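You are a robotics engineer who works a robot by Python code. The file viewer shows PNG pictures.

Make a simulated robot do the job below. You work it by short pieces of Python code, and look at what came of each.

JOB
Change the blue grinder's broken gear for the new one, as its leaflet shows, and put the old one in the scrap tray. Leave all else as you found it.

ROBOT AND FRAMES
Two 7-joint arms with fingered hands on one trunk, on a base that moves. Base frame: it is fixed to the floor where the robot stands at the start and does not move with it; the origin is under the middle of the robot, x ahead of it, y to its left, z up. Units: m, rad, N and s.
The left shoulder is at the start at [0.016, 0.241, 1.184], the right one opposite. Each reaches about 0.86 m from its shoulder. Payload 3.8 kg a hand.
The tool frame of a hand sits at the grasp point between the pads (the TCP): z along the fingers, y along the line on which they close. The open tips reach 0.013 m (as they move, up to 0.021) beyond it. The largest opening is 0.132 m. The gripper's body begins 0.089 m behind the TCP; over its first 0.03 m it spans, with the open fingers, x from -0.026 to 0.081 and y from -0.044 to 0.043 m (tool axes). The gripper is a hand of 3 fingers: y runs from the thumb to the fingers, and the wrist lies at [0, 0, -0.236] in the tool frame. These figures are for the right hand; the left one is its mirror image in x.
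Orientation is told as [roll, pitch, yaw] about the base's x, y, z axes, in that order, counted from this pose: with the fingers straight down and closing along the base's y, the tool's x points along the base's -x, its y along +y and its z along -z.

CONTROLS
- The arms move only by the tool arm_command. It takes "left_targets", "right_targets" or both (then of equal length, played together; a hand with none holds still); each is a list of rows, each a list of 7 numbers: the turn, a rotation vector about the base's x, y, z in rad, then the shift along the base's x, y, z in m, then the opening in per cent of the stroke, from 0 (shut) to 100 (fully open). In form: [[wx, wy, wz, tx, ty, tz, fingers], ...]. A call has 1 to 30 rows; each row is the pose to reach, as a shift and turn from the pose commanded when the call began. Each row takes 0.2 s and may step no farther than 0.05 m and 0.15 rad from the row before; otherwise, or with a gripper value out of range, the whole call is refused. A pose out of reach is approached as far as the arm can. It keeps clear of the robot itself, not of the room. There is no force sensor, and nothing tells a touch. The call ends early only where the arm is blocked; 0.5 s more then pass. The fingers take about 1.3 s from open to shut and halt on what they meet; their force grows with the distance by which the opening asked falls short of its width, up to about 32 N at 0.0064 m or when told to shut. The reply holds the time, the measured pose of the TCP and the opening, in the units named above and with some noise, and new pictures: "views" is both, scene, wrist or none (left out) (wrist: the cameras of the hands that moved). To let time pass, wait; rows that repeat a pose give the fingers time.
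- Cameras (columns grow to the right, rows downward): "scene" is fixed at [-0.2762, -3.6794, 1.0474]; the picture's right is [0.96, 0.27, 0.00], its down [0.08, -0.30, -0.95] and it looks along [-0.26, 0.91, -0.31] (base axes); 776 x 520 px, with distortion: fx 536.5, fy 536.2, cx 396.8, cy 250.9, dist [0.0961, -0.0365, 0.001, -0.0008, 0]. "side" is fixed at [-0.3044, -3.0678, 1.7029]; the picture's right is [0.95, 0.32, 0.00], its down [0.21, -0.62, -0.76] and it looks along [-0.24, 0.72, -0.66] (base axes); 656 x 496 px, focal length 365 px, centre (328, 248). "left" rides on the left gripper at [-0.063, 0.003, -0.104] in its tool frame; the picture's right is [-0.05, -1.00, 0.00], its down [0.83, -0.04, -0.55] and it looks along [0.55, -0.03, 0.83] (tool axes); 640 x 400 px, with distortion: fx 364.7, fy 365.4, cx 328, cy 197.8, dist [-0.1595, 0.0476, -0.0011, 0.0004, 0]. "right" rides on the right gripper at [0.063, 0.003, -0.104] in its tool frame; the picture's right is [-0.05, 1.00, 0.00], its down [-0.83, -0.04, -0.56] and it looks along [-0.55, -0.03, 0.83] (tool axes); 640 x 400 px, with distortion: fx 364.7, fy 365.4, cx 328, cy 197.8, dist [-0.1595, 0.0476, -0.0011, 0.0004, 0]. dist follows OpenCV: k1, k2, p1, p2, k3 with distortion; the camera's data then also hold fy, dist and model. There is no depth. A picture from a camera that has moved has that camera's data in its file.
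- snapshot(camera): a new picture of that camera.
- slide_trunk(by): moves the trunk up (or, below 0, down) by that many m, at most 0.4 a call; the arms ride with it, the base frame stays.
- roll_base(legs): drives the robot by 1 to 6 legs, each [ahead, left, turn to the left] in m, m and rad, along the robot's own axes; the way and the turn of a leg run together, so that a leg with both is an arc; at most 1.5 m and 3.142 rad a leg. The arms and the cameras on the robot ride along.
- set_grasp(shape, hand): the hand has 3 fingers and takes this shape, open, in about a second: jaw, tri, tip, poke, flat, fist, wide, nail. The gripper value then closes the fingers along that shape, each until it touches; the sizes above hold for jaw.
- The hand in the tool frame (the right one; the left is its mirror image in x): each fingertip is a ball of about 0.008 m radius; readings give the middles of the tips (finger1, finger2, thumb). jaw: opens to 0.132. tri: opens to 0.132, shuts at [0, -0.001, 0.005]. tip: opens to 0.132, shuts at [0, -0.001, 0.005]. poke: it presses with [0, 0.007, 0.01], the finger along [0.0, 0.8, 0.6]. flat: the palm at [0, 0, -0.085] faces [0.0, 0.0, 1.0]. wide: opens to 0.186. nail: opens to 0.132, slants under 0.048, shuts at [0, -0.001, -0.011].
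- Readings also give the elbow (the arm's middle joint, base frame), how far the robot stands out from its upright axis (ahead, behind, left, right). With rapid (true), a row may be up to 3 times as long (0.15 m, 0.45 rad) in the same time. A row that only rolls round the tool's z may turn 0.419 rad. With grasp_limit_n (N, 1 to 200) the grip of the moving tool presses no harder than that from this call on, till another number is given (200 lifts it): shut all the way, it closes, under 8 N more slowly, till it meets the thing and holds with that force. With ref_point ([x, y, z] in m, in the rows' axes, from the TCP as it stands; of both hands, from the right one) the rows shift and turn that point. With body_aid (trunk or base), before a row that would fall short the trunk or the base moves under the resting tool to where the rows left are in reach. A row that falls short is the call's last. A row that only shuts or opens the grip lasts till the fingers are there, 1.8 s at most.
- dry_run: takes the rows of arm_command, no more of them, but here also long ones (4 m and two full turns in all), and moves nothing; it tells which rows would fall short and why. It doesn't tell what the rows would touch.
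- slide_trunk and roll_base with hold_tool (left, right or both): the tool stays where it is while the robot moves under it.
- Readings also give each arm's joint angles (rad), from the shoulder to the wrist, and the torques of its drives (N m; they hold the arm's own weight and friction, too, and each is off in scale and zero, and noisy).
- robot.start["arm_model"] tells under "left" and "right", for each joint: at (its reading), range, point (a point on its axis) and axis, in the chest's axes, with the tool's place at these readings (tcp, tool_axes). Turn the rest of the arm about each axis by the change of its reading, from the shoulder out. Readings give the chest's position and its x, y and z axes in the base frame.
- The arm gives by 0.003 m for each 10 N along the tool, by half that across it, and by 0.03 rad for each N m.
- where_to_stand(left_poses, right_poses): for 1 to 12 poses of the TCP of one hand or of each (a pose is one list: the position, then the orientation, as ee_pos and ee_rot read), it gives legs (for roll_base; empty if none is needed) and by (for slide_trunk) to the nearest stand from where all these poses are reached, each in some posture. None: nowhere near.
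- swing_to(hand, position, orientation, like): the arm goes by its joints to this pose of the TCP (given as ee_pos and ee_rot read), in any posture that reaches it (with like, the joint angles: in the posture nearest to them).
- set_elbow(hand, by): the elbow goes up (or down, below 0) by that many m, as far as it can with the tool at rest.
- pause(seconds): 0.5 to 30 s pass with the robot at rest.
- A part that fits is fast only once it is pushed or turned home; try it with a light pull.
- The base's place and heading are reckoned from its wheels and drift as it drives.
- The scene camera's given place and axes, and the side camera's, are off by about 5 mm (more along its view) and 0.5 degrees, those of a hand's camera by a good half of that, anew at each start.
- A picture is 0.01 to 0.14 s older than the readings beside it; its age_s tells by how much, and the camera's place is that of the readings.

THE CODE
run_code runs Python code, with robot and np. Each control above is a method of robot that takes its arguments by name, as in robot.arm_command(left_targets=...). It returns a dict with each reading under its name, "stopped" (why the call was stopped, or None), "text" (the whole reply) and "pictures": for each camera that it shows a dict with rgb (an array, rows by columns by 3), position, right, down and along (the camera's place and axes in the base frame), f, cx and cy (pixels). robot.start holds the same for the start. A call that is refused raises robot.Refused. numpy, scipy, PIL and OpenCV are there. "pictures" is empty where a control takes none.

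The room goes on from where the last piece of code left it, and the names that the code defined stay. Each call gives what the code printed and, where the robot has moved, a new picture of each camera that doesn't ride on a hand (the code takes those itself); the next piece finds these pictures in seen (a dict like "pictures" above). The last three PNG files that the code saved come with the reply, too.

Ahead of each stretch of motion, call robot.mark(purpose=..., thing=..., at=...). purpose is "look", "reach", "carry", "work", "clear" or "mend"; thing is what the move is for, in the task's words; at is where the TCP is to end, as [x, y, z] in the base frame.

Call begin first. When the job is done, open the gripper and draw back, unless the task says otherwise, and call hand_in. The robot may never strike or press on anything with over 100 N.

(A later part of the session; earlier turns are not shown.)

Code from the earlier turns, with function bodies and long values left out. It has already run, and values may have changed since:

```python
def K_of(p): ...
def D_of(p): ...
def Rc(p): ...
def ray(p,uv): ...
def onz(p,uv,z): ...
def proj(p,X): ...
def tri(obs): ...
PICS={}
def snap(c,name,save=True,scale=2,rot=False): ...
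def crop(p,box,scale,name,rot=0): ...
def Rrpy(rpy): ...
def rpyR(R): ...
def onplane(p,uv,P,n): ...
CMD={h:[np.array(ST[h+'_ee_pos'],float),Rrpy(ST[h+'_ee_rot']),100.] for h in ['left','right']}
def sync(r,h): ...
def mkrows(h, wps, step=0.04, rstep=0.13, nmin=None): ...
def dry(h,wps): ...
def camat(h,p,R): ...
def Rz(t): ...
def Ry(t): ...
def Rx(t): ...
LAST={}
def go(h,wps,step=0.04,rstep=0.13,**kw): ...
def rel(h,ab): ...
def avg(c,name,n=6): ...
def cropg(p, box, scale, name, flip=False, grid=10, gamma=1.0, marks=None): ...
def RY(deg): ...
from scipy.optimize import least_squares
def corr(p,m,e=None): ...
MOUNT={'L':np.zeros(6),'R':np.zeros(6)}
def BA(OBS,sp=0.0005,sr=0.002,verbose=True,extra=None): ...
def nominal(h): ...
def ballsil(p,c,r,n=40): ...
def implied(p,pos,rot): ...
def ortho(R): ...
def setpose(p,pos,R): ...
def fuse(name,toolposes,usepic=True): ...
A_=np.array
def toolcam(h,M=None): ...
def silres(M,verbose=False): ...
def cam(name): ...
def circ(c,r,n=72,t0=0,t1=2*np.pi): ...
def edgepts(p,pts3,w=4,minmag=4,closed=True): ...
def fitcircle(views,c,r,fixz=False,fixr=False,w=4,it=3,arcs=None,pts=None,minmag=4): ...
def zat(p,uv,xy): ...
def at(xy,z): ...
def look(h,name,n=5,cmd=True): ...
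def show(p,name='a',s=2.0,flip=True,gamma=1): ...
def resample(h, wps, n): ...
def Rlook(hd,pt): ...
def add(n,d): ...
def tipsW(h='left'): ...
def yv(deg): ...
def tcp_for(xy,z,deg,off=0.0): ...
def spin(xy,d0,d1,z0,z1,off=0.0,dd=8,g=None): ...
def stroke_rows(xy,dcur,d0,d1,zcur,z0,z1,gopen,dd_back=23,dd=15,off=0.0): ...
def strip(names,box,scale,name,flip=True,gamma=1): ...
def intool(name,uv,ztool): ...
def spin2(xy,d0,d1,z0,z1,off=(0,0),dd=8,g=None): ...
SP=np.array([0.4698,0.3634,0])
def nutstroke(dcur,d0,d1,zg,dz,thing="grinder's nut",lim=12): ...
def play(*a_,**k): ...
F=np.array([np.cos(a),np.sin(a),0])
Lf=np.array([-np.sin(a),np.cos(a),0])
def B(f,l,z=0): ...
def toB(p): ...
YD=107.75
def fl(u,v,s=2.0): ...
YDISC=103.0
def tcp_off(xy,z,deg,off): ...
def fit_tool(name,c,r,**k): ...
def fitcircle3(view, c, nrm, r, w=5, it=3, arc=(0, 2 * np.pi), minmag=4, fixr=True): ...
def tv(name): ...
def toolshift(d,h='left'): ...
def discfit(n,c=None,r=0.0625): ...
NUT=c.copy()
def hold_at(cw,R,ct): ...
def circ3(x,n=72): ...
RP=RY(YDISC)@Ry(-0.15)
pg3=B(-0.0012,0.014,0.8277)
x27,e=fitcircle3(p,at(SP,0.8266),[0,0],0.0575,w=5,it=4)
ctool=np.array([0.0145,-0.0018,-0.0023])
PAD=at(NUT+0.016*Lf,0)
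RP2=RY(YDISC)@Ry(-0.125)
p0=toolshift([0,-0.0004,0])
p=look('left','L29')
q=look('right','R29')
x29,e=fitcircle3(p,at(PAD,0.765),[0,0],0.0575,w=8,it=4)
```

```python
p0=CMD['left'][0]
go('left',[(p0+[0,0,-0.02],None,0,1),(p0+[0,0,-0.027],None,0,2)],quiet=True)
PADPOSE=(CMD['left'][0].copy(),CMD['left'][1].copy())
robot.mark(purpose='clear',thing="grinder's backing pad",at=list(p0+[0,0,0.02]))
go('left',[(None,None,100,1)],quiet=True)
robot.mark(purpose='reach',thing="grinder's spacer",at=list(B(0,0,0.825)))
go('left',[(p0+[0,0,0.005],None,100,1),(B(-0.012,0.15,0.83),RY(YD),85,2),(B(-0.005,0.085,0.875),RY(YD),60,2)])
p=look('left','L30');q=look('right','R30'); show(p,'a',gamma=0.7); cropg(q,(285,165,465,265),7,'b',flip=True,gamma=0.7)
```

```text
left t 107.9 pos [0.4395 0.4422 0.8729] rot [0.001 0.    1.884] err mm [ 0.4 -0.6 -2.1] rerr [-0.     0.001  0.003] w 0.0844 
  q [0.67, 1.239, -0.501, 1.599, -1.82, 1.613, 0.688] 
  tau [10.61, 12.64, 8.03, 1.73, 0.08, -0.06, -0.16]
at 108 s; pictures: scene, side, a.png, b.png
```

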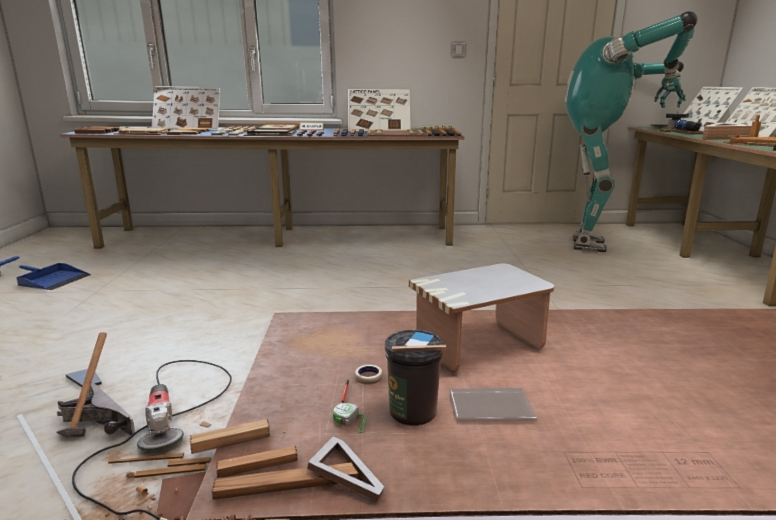

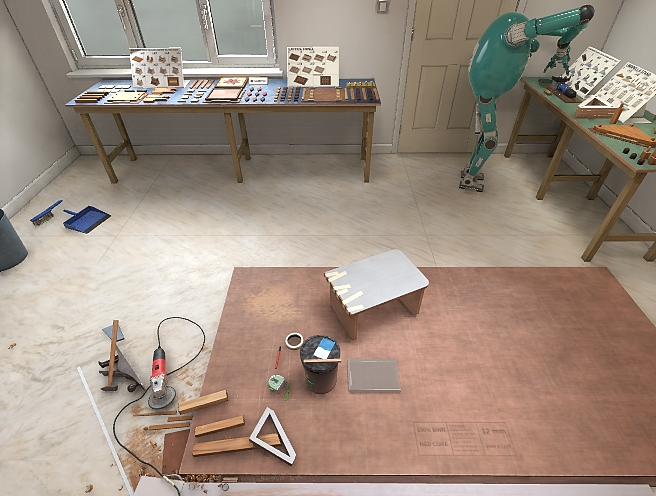

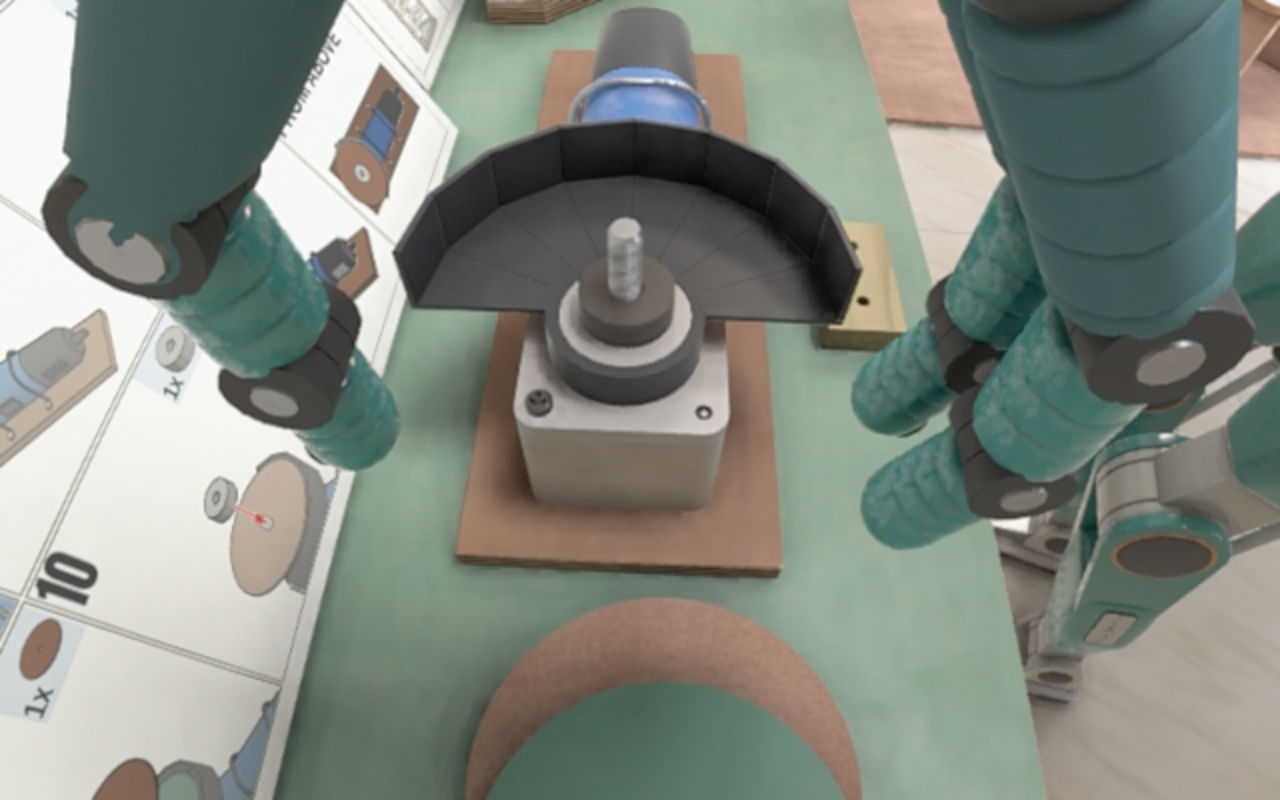

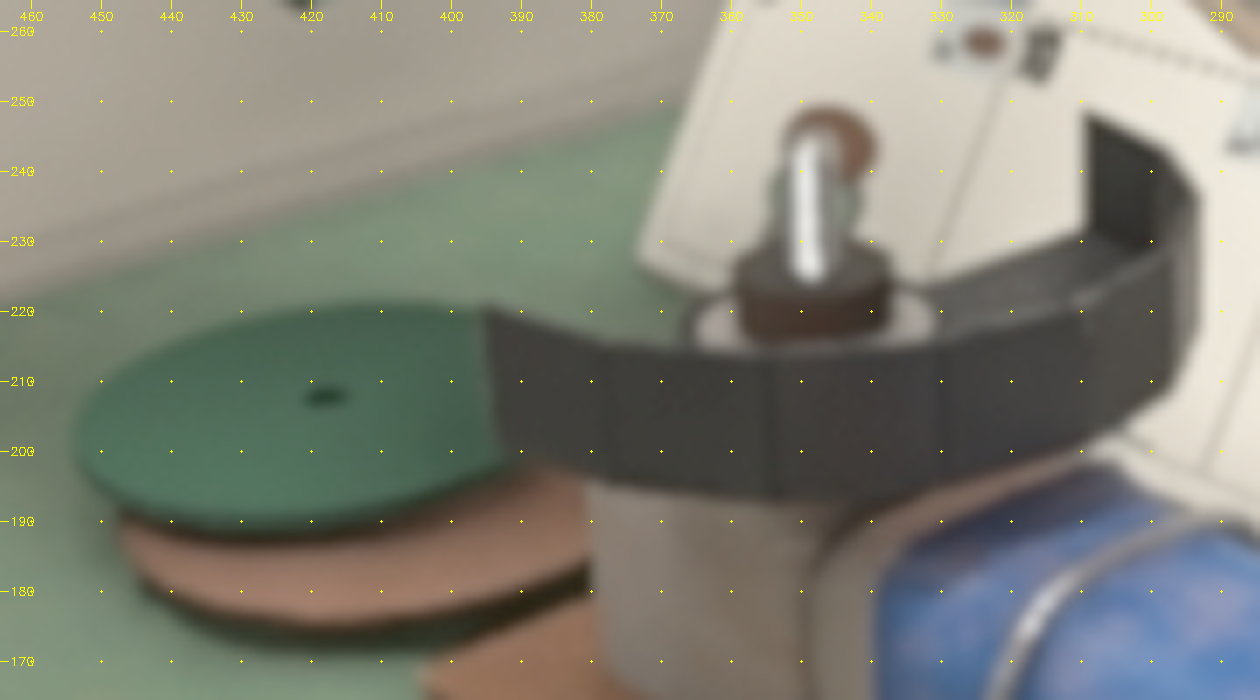

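```python
print('spindle',tri([(p,fl(624,228)),(q,(349,244.3))]))
print('pad',toB(fitcircle3([p,q],at(PAD,0.741),[0,0],0.0575,w=4,it=4)[0][:3]))
cropg(p,(250,160,410,300),9,'a',flip=True,gamma=0.6,marks=[proj(p,circ(at(SP,0.819),0.014,36)),proj(p,circ(at(SP,0.807),0.020,36)),proj(p,circ(at(SP,0.807),0.0238,36)),proj(p,circ(at(SP,0.8396),0.004,12))])
```

```text
spindle (array([0.4702, 0.3629, 0.84  ]), [array([-0.1, -0.1]), array([-0.1,  0. ])])
pad [-0.0212  0.1569  0.7453]
at 108 s; pictures: a.png
```

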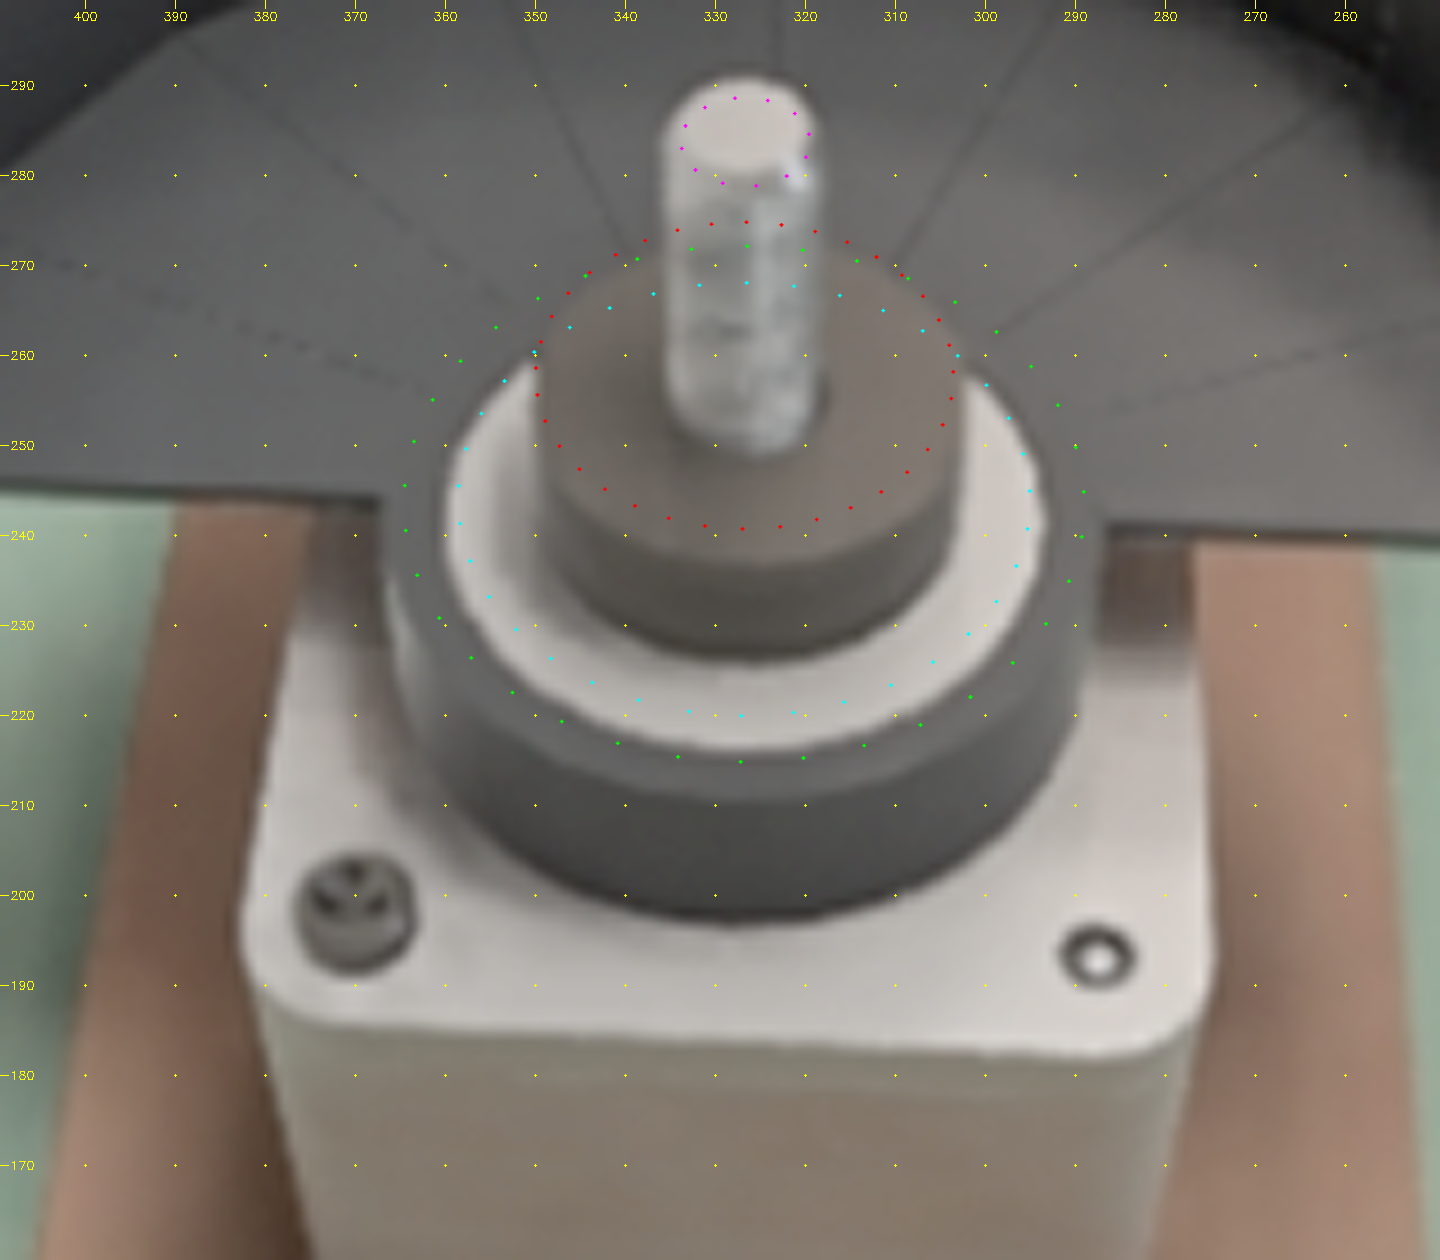

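```python
def anchor(p,uv,Xw):
    q_=dict(p); Q=onz(p,uv,Xw[2]); q_['position']=p['position']+(A_(Xw)-Q); return q_
ZS=0.8397
pa=anchor(p,(326.6,285.6),at(SP,ZS))
def ring(p,uvs,c=None):
    c=SP if c is None else c
    def f(x): return [ (np.linalg.norm(onz(p,uv,x[0])[:2]-c[:2])-x[1])*1000 for uv in uvs]
    s=least_squares(f,[0.81,0.02],x_scale=0.001); return s.x,np.round(s.fun,2)
print('spacer top',ring(pa,[(350.2,256),(302.2,256),(326.3,236.6),(342,241),(310,241)]))
print('spacer bot',ring(pa,[(326.3,225.7),(342,230.3),(310,229.8),(348.8,241),(303.3,241)]))
print('boss top',ring(pa,[(360,241),(293.2,241),(326.5,216),(350,222.7),(303,222.5),(350.3,259.6),(302,257.7)]))
print('collar top',ring(pa,[(367.3,241),(286.5,240),(326.5,210.4),(350,215.8),(303,215.5)]))
print('collar bot',ring(pa,[(326.5,196.4),(350,201.7),(304,201),(292,212.5)]))
for n,uv in dict(screw=(370.3,199.5),pin=(287.3,193.3)).items(): print(n,[toB(onz(pa,uv,z)) for z in (0.789,0.792,0.795)])
p15=cam('L15');p26=cam('L26')
print('pin',tri([(pa,(287.5,193.3)),(p15,(271.7,287.6))]),toB(tri([(pa,(287.5,193.3)),(p15,(271.7,287.6))])[0]))
```

```text
spacer top (array([0.8146, 0.0148]), array([-0.34,  0.31, -0.03, -0.23,  0.29]))
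spacer bot (array([0.8038, 0.0147]), array([-0.21, -0.28,  0.62, -0.52,  0.38]))
boss top (array([0.8027, 0.0214]), array([-0.14,  0.09, -0.3 ,  0.05,  0.34,  0.23, -0.27]))
collar top (array([0.8032, 0.0259]), array([ 0.05, -0.1 , -0.2 , -0.03,  0.28]))
collar bot (array([0.7891, 0.0267]), array([-0.32,  0.1 ,  0.38, -0.16]))
screw [array([0.0264, 0.0253, 0.789 ]), array([0.0259, 0.0273, 0.792 ]), array([0.0254, 0.0293, 0.795 ])]
pin [array([-0.0262,  0.0273,  0.789 ]), array([-0.0259,  0.0293,  0.792 ]), array([-0.0256,  0.0313,  0.795 ])]
pin (array([0.4363, 0.3824, 0.7905]), [array([-0.3, -0. ]), array([0.3, 0. ])]) [-0.0261  0.0284  0.7905]
at 108 s; pictures: none, as the robot has not moved
```

```python
SP=np.array([0.4698,0.3632,0])
robot.mark(purpose='reach',thing="grinder's spacer",at=list(at(SP,0.8185)))
pgs=tcp_off(SP,0.8188,YD,(0,0.0015))
go('left',[(B(0,0.02,0.865),RY(YD),42,2),(at(pgs,0.848),None,35,1),(at(pgs,0.826),None,33,1),(pgs,None,33,2)],quiet=True)
go('left',[(None,None,0,1)],grasp_limit_n=7)
print(LAST['left_fingertips'])
p=look('left','L31'); cropg(p,(200,110,450,290),5,'a',flip=True,gamma=0.6)
q=look('right','R31'); cropg(q,(305,200,395,270),10,'b',flip=True,gamma=0.7)
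```

```text
left t 111.0 pos [0.4697 0.3637 0.8205] rot [0.    0.001 1.883] err mm [-1.5  0.   1.7] rerr [-0.001 -0.     0.002] w 0.0228 
  q [0.764, 1.028, -0.637, 1.543, -1.958, 1.585, 0.813] 
  tau [11.98, 10.88, 7.69, 2.41, 0.1, 0.08, -0.2]
[[-0.0128, 0.0186, 0.0054], [0.0131, 0.0169, 0.0054], [0.0004, -0.0214, 0.0041]]
at 111 s; pictures: scene, side, a.png, b.png
```

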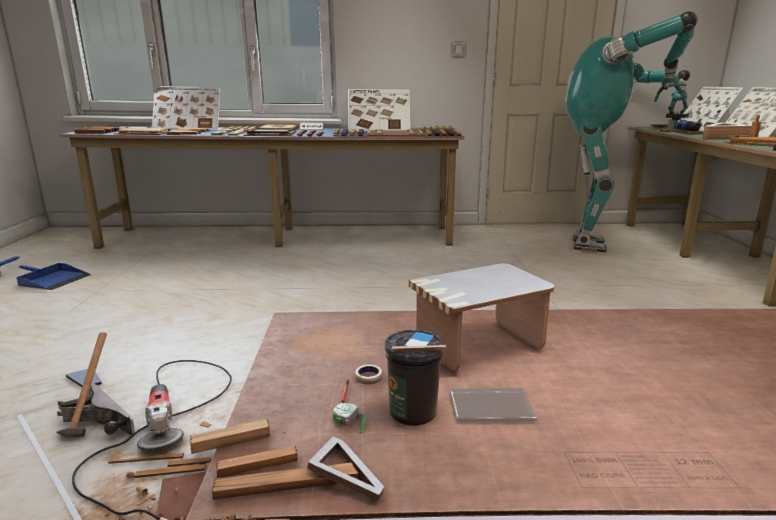

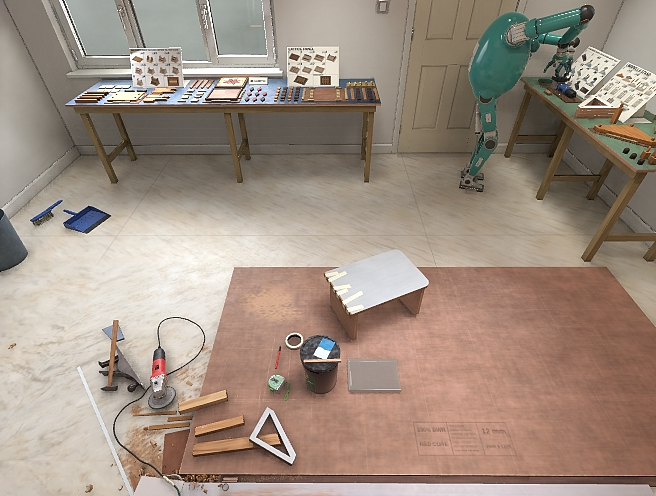

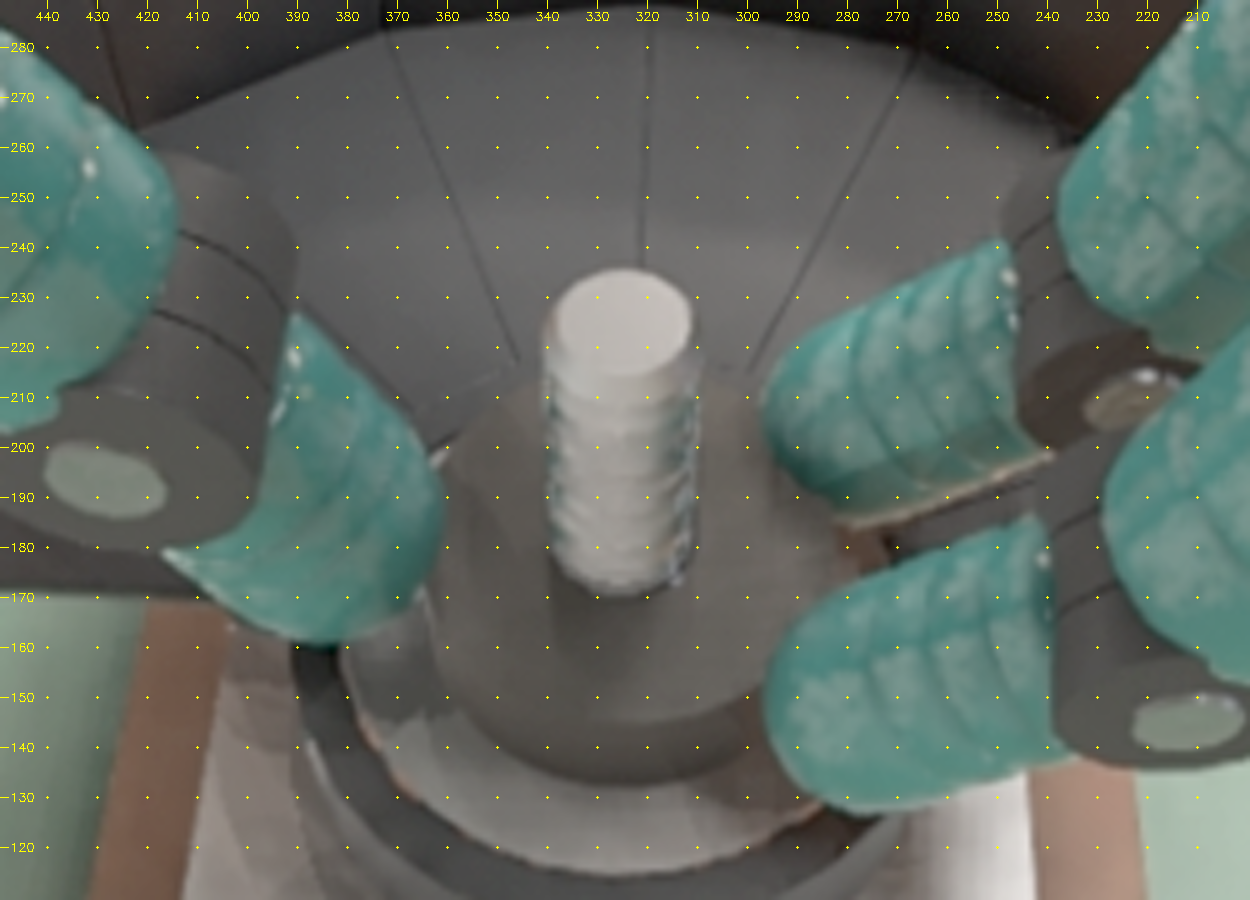

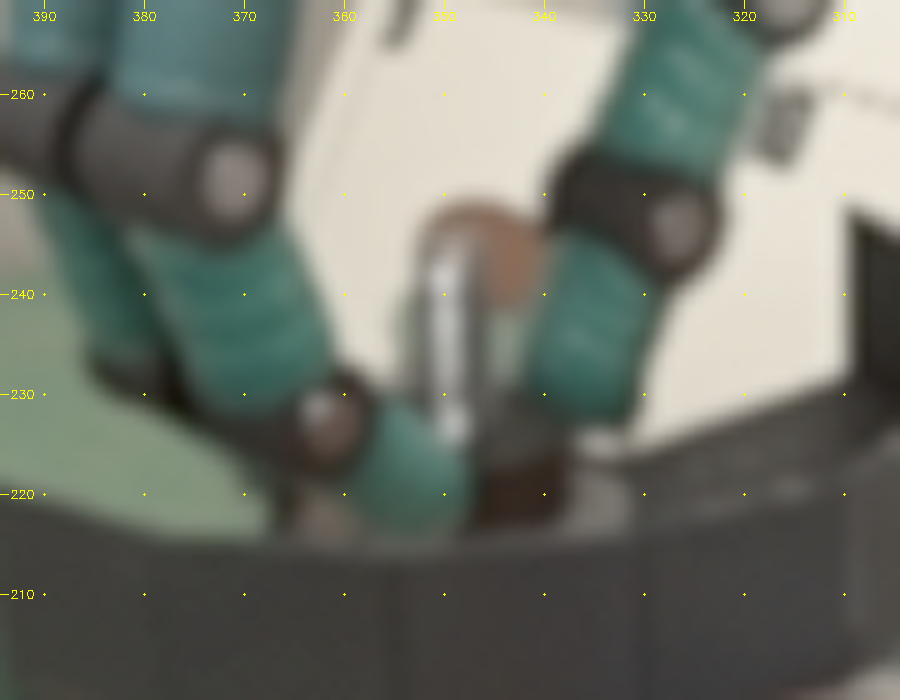

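```python
SPC=B(-0.095,-0.352)
p0=CMD['left'][0]
go('left',[(p0+[0,0,-0.0025],None,0,1),(None,None,0,2)],quiet=True)
robot.mark(purpose='carry',thing="grinder's spacer",at=list(at(SPC,0.735)))
go('left',[(p0+[0,0,0.012],None,0,2),(p0+[0,0,0.034],None,0,2)])
print(LAST['left_fingertips'])
p=look('left','L32'); cropg(p,(200,110,450,290),5,'a',flip=True,gamma=0.6)
wl=[(p0+[0,0,0.05],None,0),(B(-0.06,-0.12,0.875),RY(YD),0),(B(-0.095,-0.30,0.84),None,0),(at(SPC,0.775),None,0)]
wr=[((0.31,-0.10,0.95),Rlook(62,30),100),((0.33,-0.26,0.93),Rlook(60,25),100)]
al=mkrows('left',wl); ar=resample('right',wr,9)
r=robot.dry_run(left_targets=rel('left',al),right_targets=rel('right',ar+[ar[-1]]*(len(al)-len(ar))));print(r['text'])
```

```text
left t 113.1 pos [0.4722 0.3627 0.8542] rot [ 0.001 -0.001  1.884] err mm [ 1.  -1.   1.4] rerr [0.001 0.001 0.003] w 0.0161 
  q [0.805, 1.059, -0.616, 1.574, -1.918, 1.644, 0.833] 
  tau [12.26, 10.46, 7.72, 2.17, 0.06, 0.03, -0.22]
[[-0.0115, 0.0112, 0.0038], [0.0125, 0.0108, 0.0032], [-0.0001, -0.0126, 0.0022]]
every row is in reach
left fingertips at the last pose, as now bent (base frame): [[0.473, 0.008, 0.771], [0.48, -0.015, 0.77], [0.498, 0.003, 0.772]]
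right fingertips at the last pose, as now bent (base frame): [[0.263, -0.23, 0.92], [0.274, -0.211, 0.93], [0.397, -0.296, 0.926]]
at 113 s; pictures: scene, side, a.png
```

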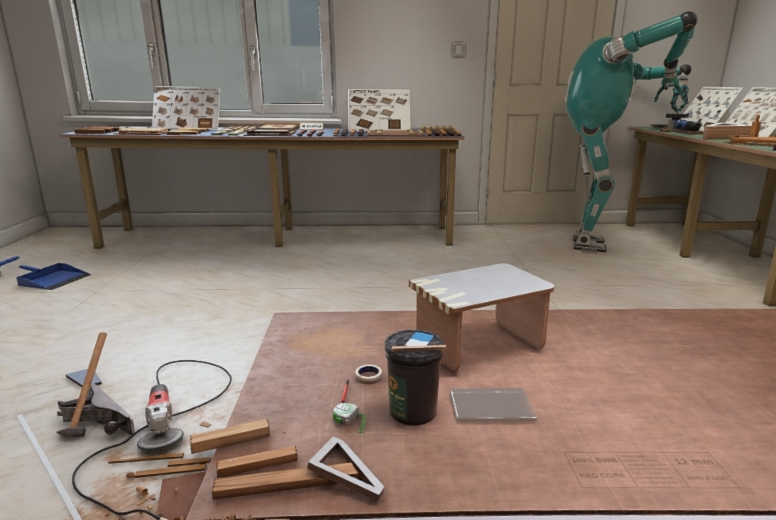

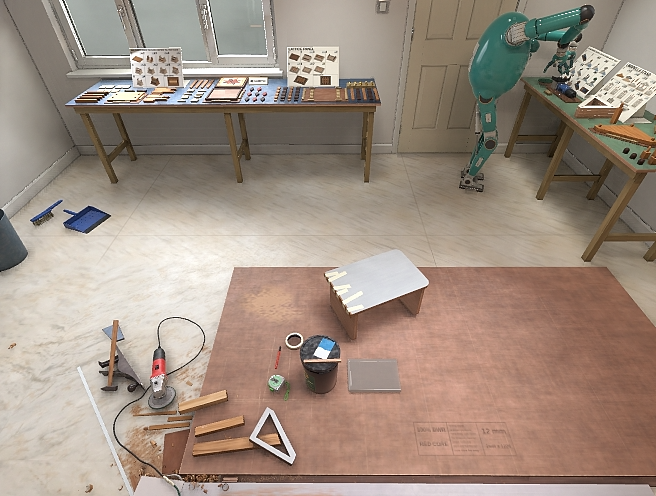

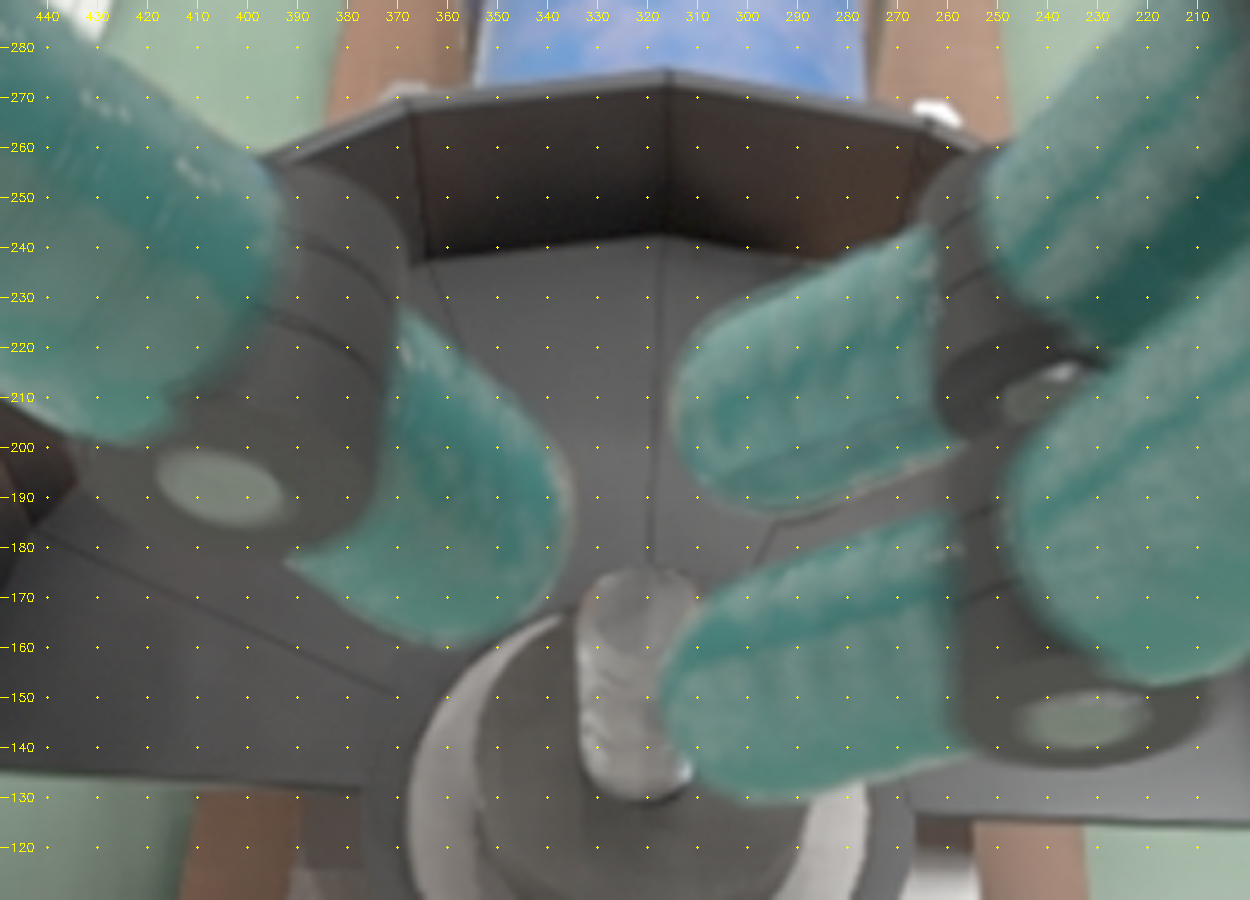

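```python
cropg(cam('L32'),(255,70,395,190),9,'a',flip=True,gamma=0.6)
p31=anchor(cam('L31'),(324.5,225),at(SP,ZS)); print(p31['position']-cam('L31')['position'])
print('spacer top',ring(p31,[(325,144.7),(362.3,180),(347,152),(303,149.5),(356,199),(345,209)]))
print('spacer bot',ring(p31,[(325,132.2),(345,138),(308,134.5),(356,148)]))
print('boss top',ring(p31,[(325,114.2),(381.5,160),(360,125),(290,124),(374,139)]))
def zfix(p,uv,r):
    from scipy.optimize import brentq
    return brentq(lambda z:np.linalg.norm(onz(p,uv,z)[:2]-SP[:2])-r,0.76,0.83)
for r in (0.014,0.0145,0.015): print(r,zfix(p31,(325,144.7),r),zfix(p31,(325,132.2),r),zfix(pa,(326.3,236.6),r),zfix(pa,(326.3,225.7),r))
for r in (0.0205,0.021,0.0215): print(r,zfix(p31,(325,114.2),r),zfix(pa,(326.5,216),r))
q=cam('R30'); qa=anchor(q,(349,244.3),at(SP,ZS))
cropg(q,(325,205,375,250),16,'b',flip=True,gamma=0.6,marks=[proj(qa,circ(at(SP,0.815),0.0145,24)),proj(qa,circ(at(SP,0.803),0.021,24))])
```

```text
[-0.0007  0.0002  0.    ]
spacer top (array([0.8139, 0.0141]), array([ 0.19, -0.67, -0.29,  0.47, -0.15,  0.45]))
spacer bot (array([0.8016, 0.0137]), array([-0.16, -0.26,  0.44, -0.03]))
boss top (array([0.8042, 0.0217]), array([-0.08, -0.01, -0.1 ,  0.23, -0.04]))
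Traceback (most recent call last):
  File "code67", line 10, in <module>
    for r in (0.014,0.0145,0.015): print(r,zfix(p31,(325,144.7),r),zfix(p31,(325,132.2),r),zfix(pa,(326.3,236.6),r),zfix(pa,(326.3,225.7),r))
                                                                                           ~~~~^^^^^^^^^^^^^^^^^^^^
  File "code67", line 9, in zfix
    return brentq(lambda z:np.linalg.norm(onz(p,uv,z)[:2]-SP[:2])-r,0.76,0.83)
ValueError: f(a) and f(b) must have different signs
at 113 s; pictures: a.png
```

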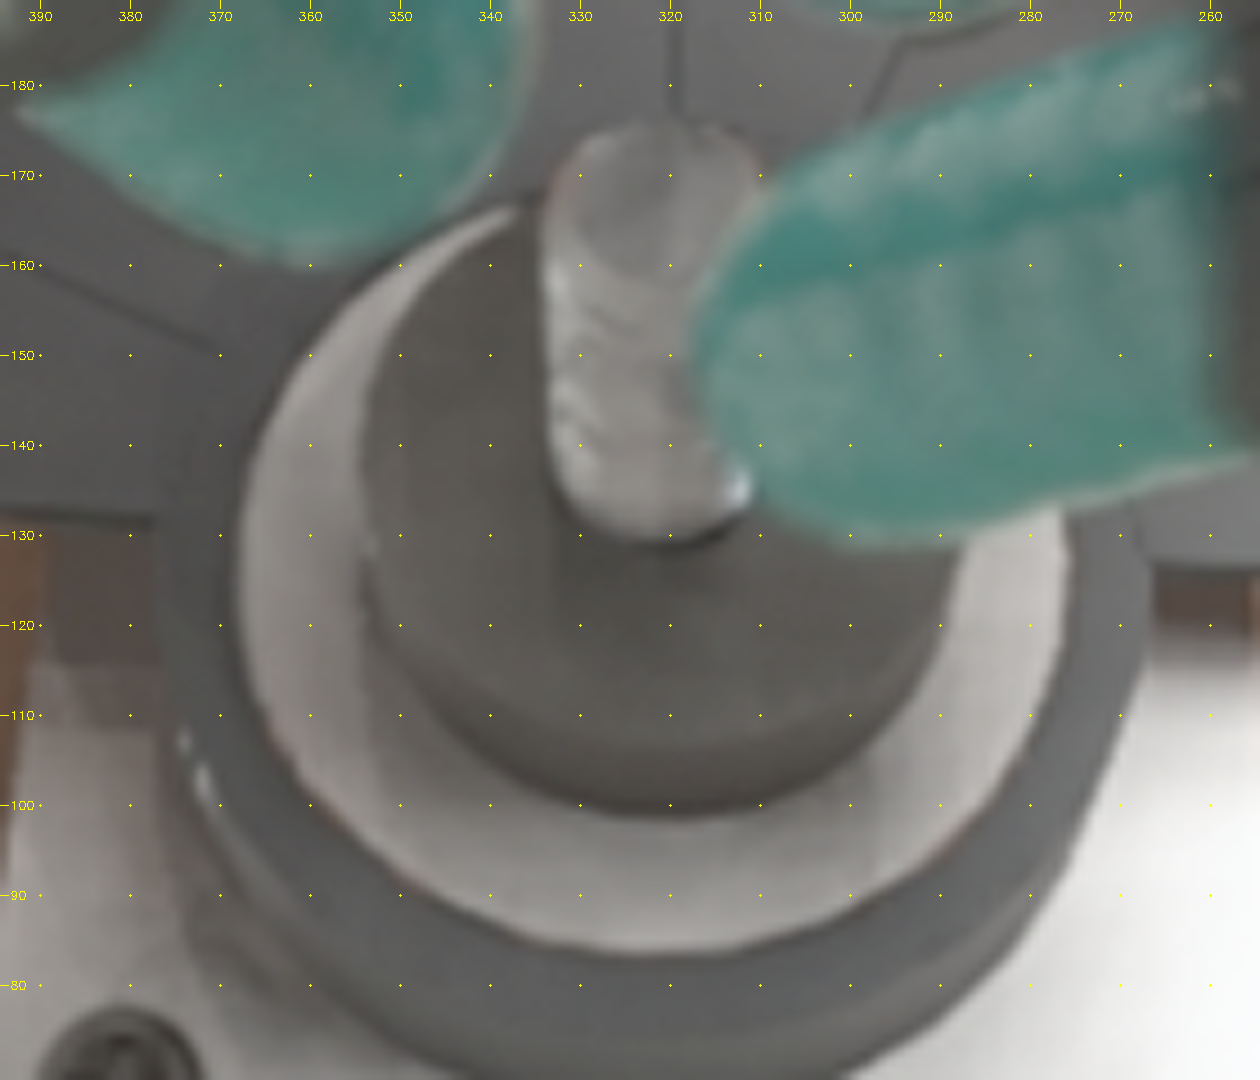

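```python
robot.mark(purpose='mend',thing="grinder's spacer",at=list(at(SP,0.8155)))
pgs=tcp_off(SP,0.8152,YD,(0,0.0012))
go('left',[(None,None,33,1),(at(pgs,0.826),None,33,2),(pgs,None,33,2)],quiet=True)
go('left',[(None,None,0,1),(None,None,0,2)],grasp_limit_n=9)
print(LAST['left_fingertips'])
p=look('left','L33'); cropg(p,(200,110,450,290),4,'a',flip=True,gamma=0.6)
robot.mark(purpose='carry',thing="grinder's spacer",at=list(at(SPC,0.735)))
go('left',[(pgs+[0,0,0.012],None,0,2)])
print(LAST['left_fingertips'])
p=look('left','L34'); cropg(p,(200,110,450,290),4,'b',flip=True,gamma=0.6)
q=look('right','R34'); cropg(q,(305,200,395,270),10,'c',flip=True,gamma=0.7)
```

```text
left t 116.6 pos [0.4726 0.3629 0.8201] rot [-0.01   0.001  1.881] err mm [ 1.7 -0.7  4.9] rerr [ 0.002 -0.01   0.   ] w 0.0302 
  q [0.77, 1.026, -0.646, 1.536, -1.963, 1.573, 0.813] 
  tau [8.26, 8.62, 4.36, 2.67, 0.68, 0.13, -0.14]
[[-0.0112, 0.0261, 0.0062], [0.012, 0.0282, 0.0054], [-0.0007, -0.023, 0.0054]]
left t 117.5 pos [0.4697 0.3624 0.8288] rot [-0.001  0.     1.882] err mm [-1.2 -1.2  1.6] rerr [ 0.    -0.001  0.001] w 0.023 
  q [0.777, 1.04, -0.639, 1.553, -1.946, 1.593, 0.822] 
  tau [12.0, 10.48, 7.51, 3.13, 0.41, 0.47, -0.15]
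[[-0.0121, 0.0164, 0.0025], [0.0124, 0.0204, 0.0031], [-0.0006, -0.0133, 0.0026]]
at 119 s; pictures: scene, side, a.png, b.png, c.png
```

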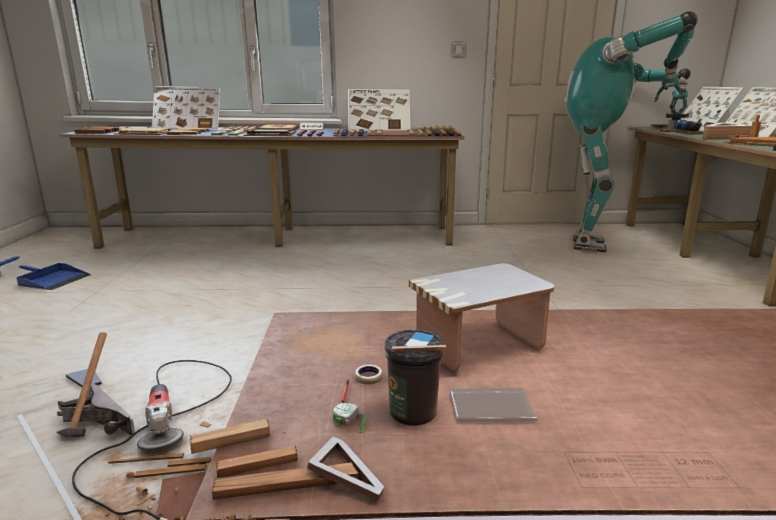

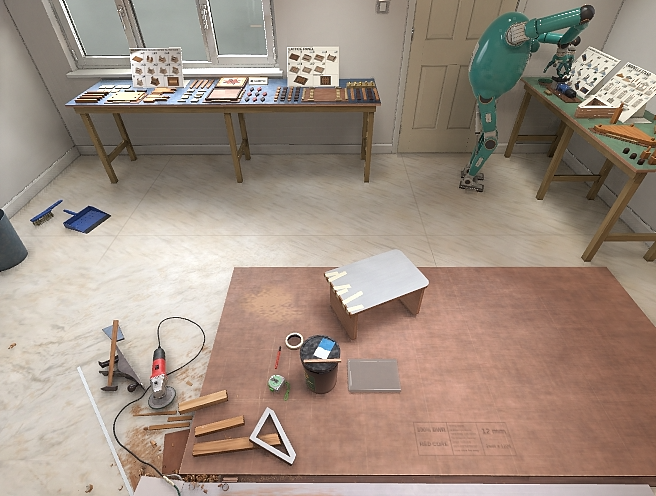

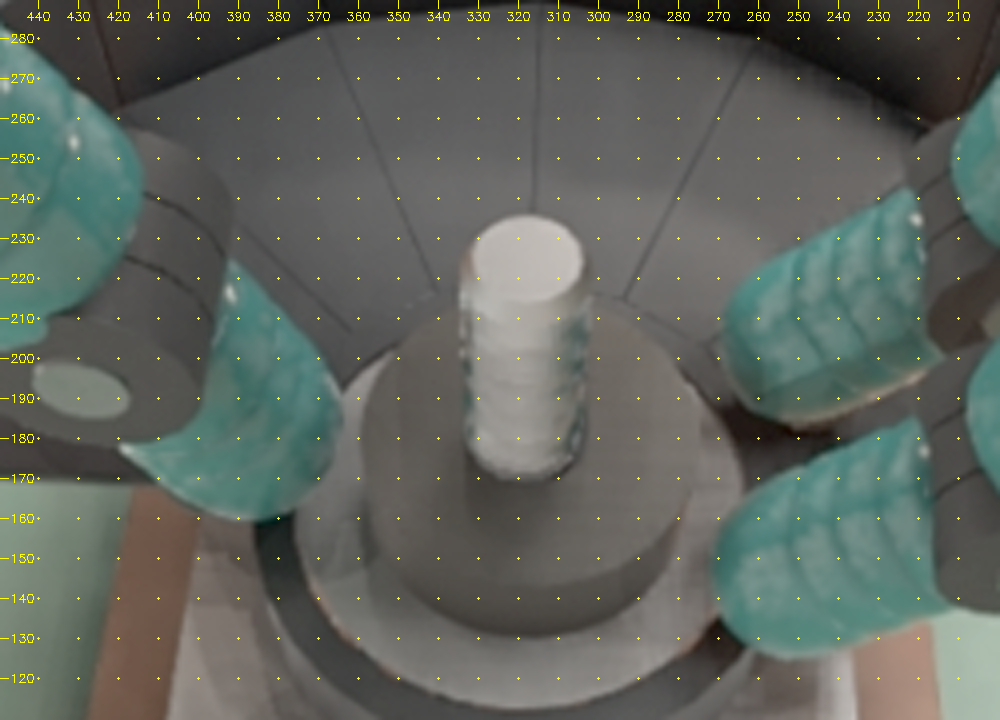

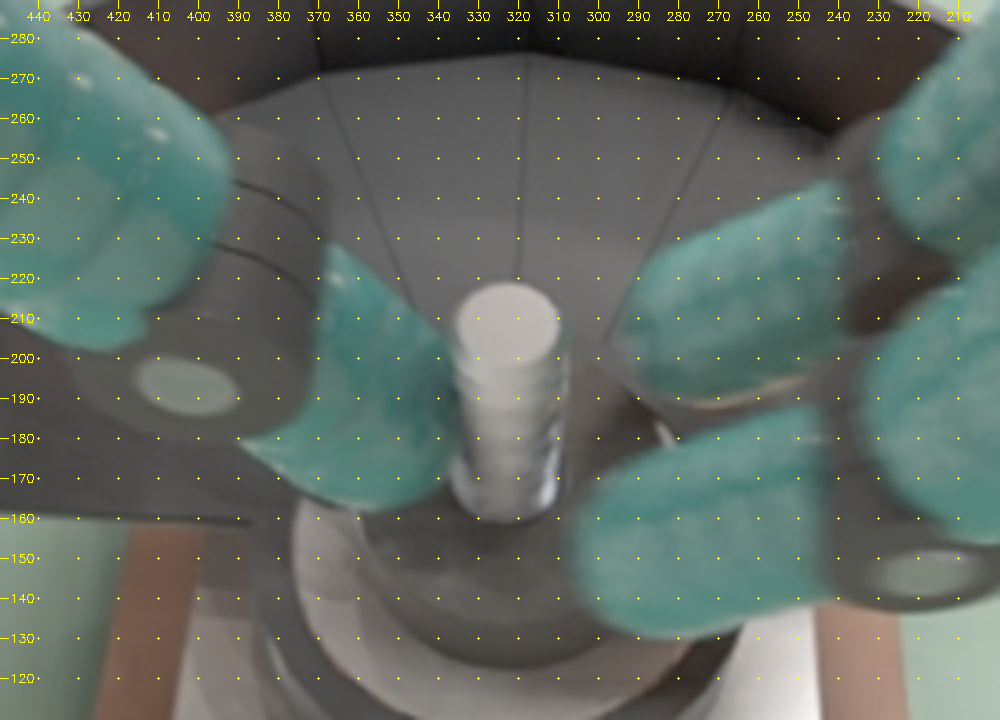

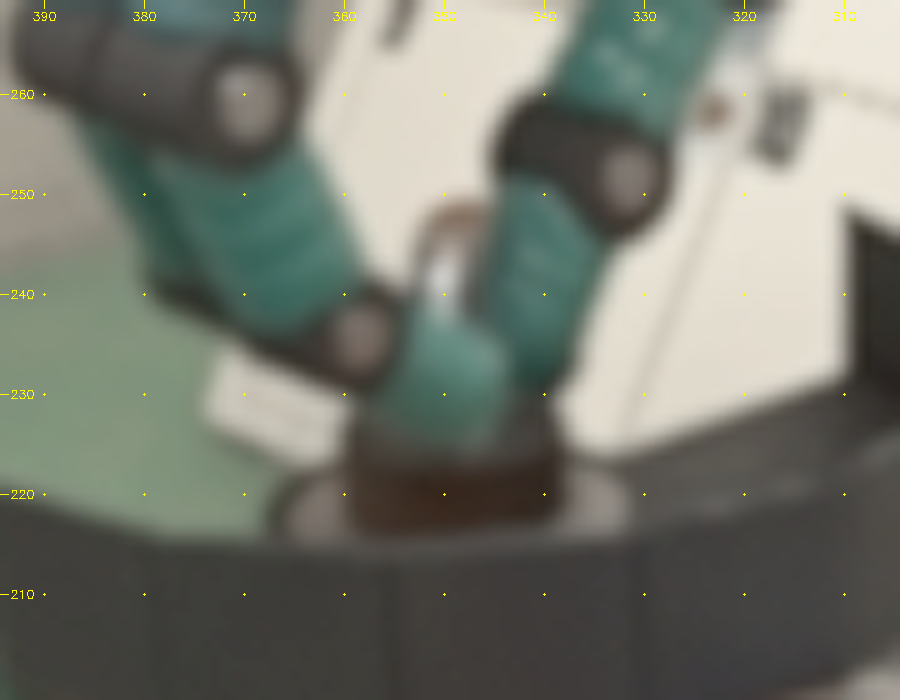

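```python
names=['L30','L31','L32','L33','L34']
circs={'spTop':(0.8397,0.004),'spcTop':(0.8145,0.0145),'boss':(0.8035,0.0213)}
MEAS={'L30':{'spTop':[(326.6,291),(334,285),(319.2,285.5),(326.6,280.3)],'spcTop':[(350.2,256),(302.2,256),(326.3,236.6),(342,241),(310,241)],'boss':[(360,241),(293.2,241),(326.5,216),(350,222.7),(303,222.5),(350.3,259.6),(302,257.7)]},
'L31':{'spTop':[(324.5,235.6),(338.2,225),(311,225),(324.5,214.3)],'spcTop':[(325,144.7),(362.3,180),(347,152),(303,149.5),(356,199)],'boss':[(325,114.2),(381.5,160),(360,125),(290,124),(374,139)]},
'L32':{'spTop':[(321.5,175.8),(331.7,167),(321.5,158.3)],'spcTop':[(354.5,140),(350,155),(340,164),(321,106.7),(340,111.5),(302,110),(289,128)],'boss':[(368,126),(275.8,126),(321,83.4),(350,92.5),(293,92),(360,150.5),(345,162.7)]},
'L33':{'spTop':[(318,235.8),(331.5,225),(303.8,225),(318,214)],'spcTop':[(359,183),(350,203),(318,143),(340,149),(296,149),(278,175)],'boss':[(376,160),(263.5,162),(318,112.3),(350,121),(287,121)]}}
def fitall(MEAS,circs,sp=0.0007,sr=0.003):
    ns=list(MEAS); ks=list(circs)
    x0=np.r_[SP[:2],np.ravel([circs[k] for k in ks]),np.zeros(6*len(ns))]
    def f(x):
        c=x[:2]; C=x[2:2+2*len(ks)].reshape(-1,2); E=x[2+2*len(ks):].reshape(-1,6); r=[]
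        for i,n in enumerate(ns):
            p=corr(PICS[n],MOUNT[n[0]],E[i])
            for k,uvs in MEAS[n].items():
                z,rr=C[ks.index(k)]
                r+=[(np.linalg.norm(onz(p,uv,z)[:2]-c)-rr)/0.0002 for uv in uvs]
        return np.r_[r,(E[:,:3]/sp).ravel(),(E[:,3:]/sr).ravel(),(c-SP[:2])/0.0003,(C[0,0]-ZS)/0.0003]
    s=least_squares(f,x0,x_scale=0.001,loss='soft_l1'); sd=np.sqrt(np.diag(np.linalg.pinv(s.jac.T@s.jac)))
    print('c',s.x[:2])
    for i,k in enumerate(ks): print(k,s.x[2+2*i:4+2*i],sd[2+2*i:4+2*i])
    E=s.x[2+2*len(ks):].reshape(-1,6)
    for i,n in enumerate(ns): print(n,PICS[n]['tool'][0],E[i])
fitall(MEAS,circs)
print(LAST['left_fingertips'])
```

```text
c [0.4698 0.3631]
spTop [0.8398 0.0041] [0.0003 0.0001]
spcTop [0.8146 0.0147] [0.0004 0.0001]
boss [0.8031 0.0213] [0.0005 0.0001]
L30 [0.4393 0.4423 0.8742] [ 0.      0.0001 -0.0006  0.0011  0.0005  0.0002]
L31 [0.4699 0.3634 0.8202] [-0.0005  0.0002 -0.0001  0.     -0.0003 -0.0004]
L32 [0.4713 0.363  0.8538] [ 0.0002 -0.0002 -0.0001 -0.0002 -0.0007  0.0001]
L33 [0.4718 0.3631 0.8184] [0.     0.0002 0.0003 0.0004 0.0006 0.0001]
[[-0.0121, 0.0164, 0.0025], [0.0124, 0.0204, 0.0031], [-0.0006, -0.0133, 0.0026]]
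at 119 s; pictures: none, as the robot has not moved
```

```python
robot.mark(purpose='mend',thing="grinder's spacer",at=list(at(SP,0.8185)))
pgs=tcp_off(SP,0.8182,YD,(0,0.0008))
go('left',[(None,None,28,1),(pgs,None,28,3)],quiet=True); print(LAST['left_ee_pos'],LAST['left_joint torques'],LAST['left_fingertips'])
go('left',[(None,None,0,1),(None,None,0,4)],grasp_limit_n=9)
print(LAST['left_fingertips'])
p=look('left','L35'); cropg(p,(200,110,450,290),4,'a',flip=True,gamma=0.6)
```

```text
[0.4692, 0.362, 0.8206] [11.59, 10.68, 7.94, 2.77, 0.0, -0.03, -0.16] [[-0.0115, 0.0262, 0.0046], [0.0118, 0.0265, 0.0052], [-0.0001, -0.0266, 0.0047]]
left t 122.5 pos [0.4692 0.3622 0.8205] rot [-0.001  0.     1.884] err mm [-1.4 -1.2  2.3] rerr [ 0.    -0.001  0.003] w 0.0222 
  q [0.768, 1.031, -0.646, 1.543, -1.955, 1.578, 0.817] 
  tau [12.23, 10.87, 8.26, 2.62, 0.04, -0.01, -0.2]
[[-0.012, 0.0149, 0.0056], [0.0121, 0.016, 0.0052], [-0.0002, -0.0223, 0.0037]]
at 123 s; pictures: scene, side, a.png
```

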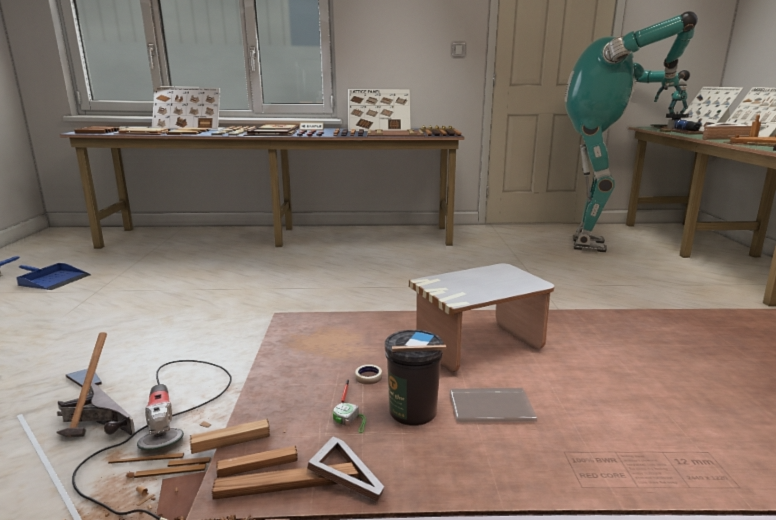

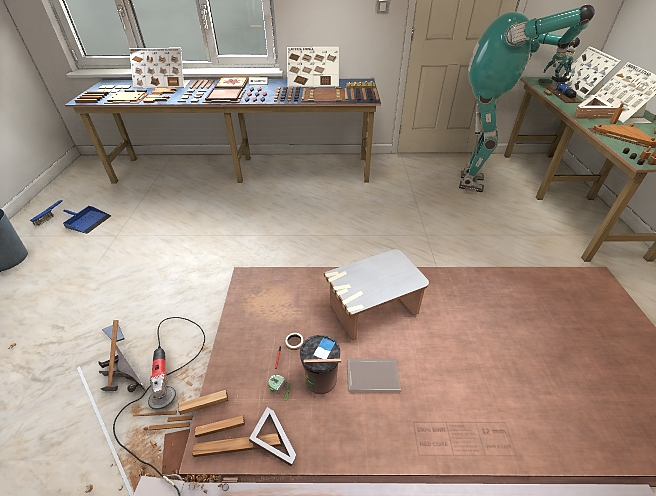

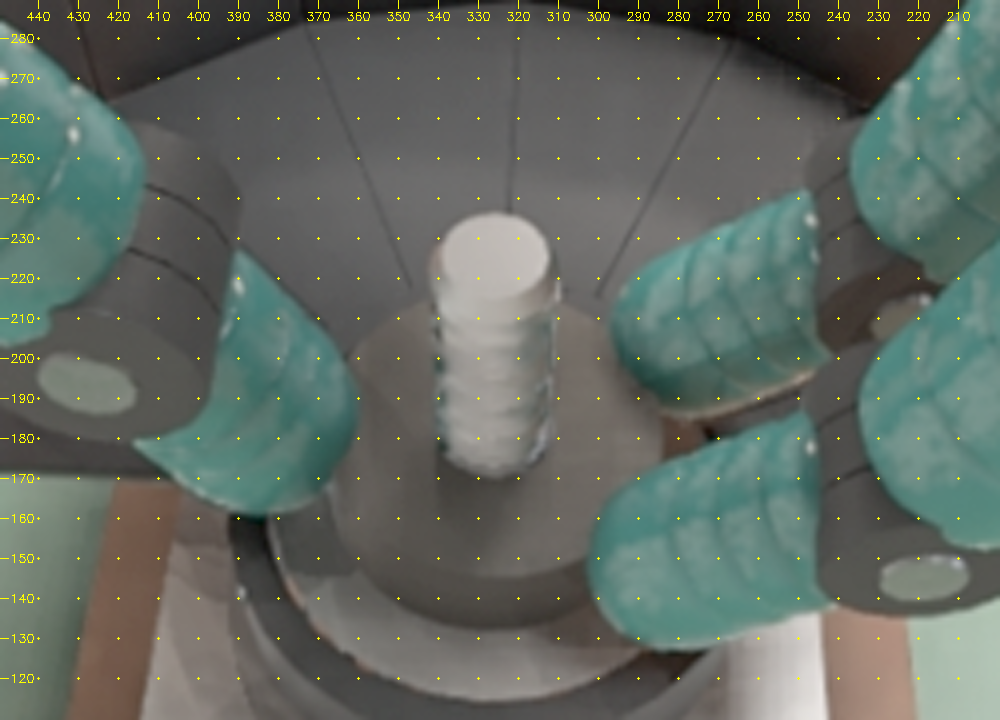

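```python
robot.mark(purpose='carry',thing="grinder's spacer",at=list(at(SPC,0.737)))
go('left',[(pgs+[0,0,0.010],None,0,3)])
print(LAST['left_fingertips'])
p=look('left','L36'); cropg(p,(200,110,450,290),4,'a',flip=True,gamma=0.6)
q=look('right','R36'); cropg(q,(305,200,395,270),10,'c',flip=True,gamma=0.7)
```

```text
left t 123.6 pos [0.4705 0.3638 0.8297] rot [-0.001  0.     1.884] err mm [-0.1  0.4  1.5] rerr [ 0.    -0.001  0.003] w 0.0221 
  q [0.778, 1.042, -0.639, 1.552, -1.941, 1.595, 0.819] 
  tau [13.07, 11.47, 8.61, 1.77, -0.47, -0.01, -0.19]
[[-0.0123, 0.0154, 0.0049], [0.0123, 0.0178, 0.0052], [0.0002, -0.0209, 0.0041]]
at 124 s; pictures: scene, side, a.png, c.png
```

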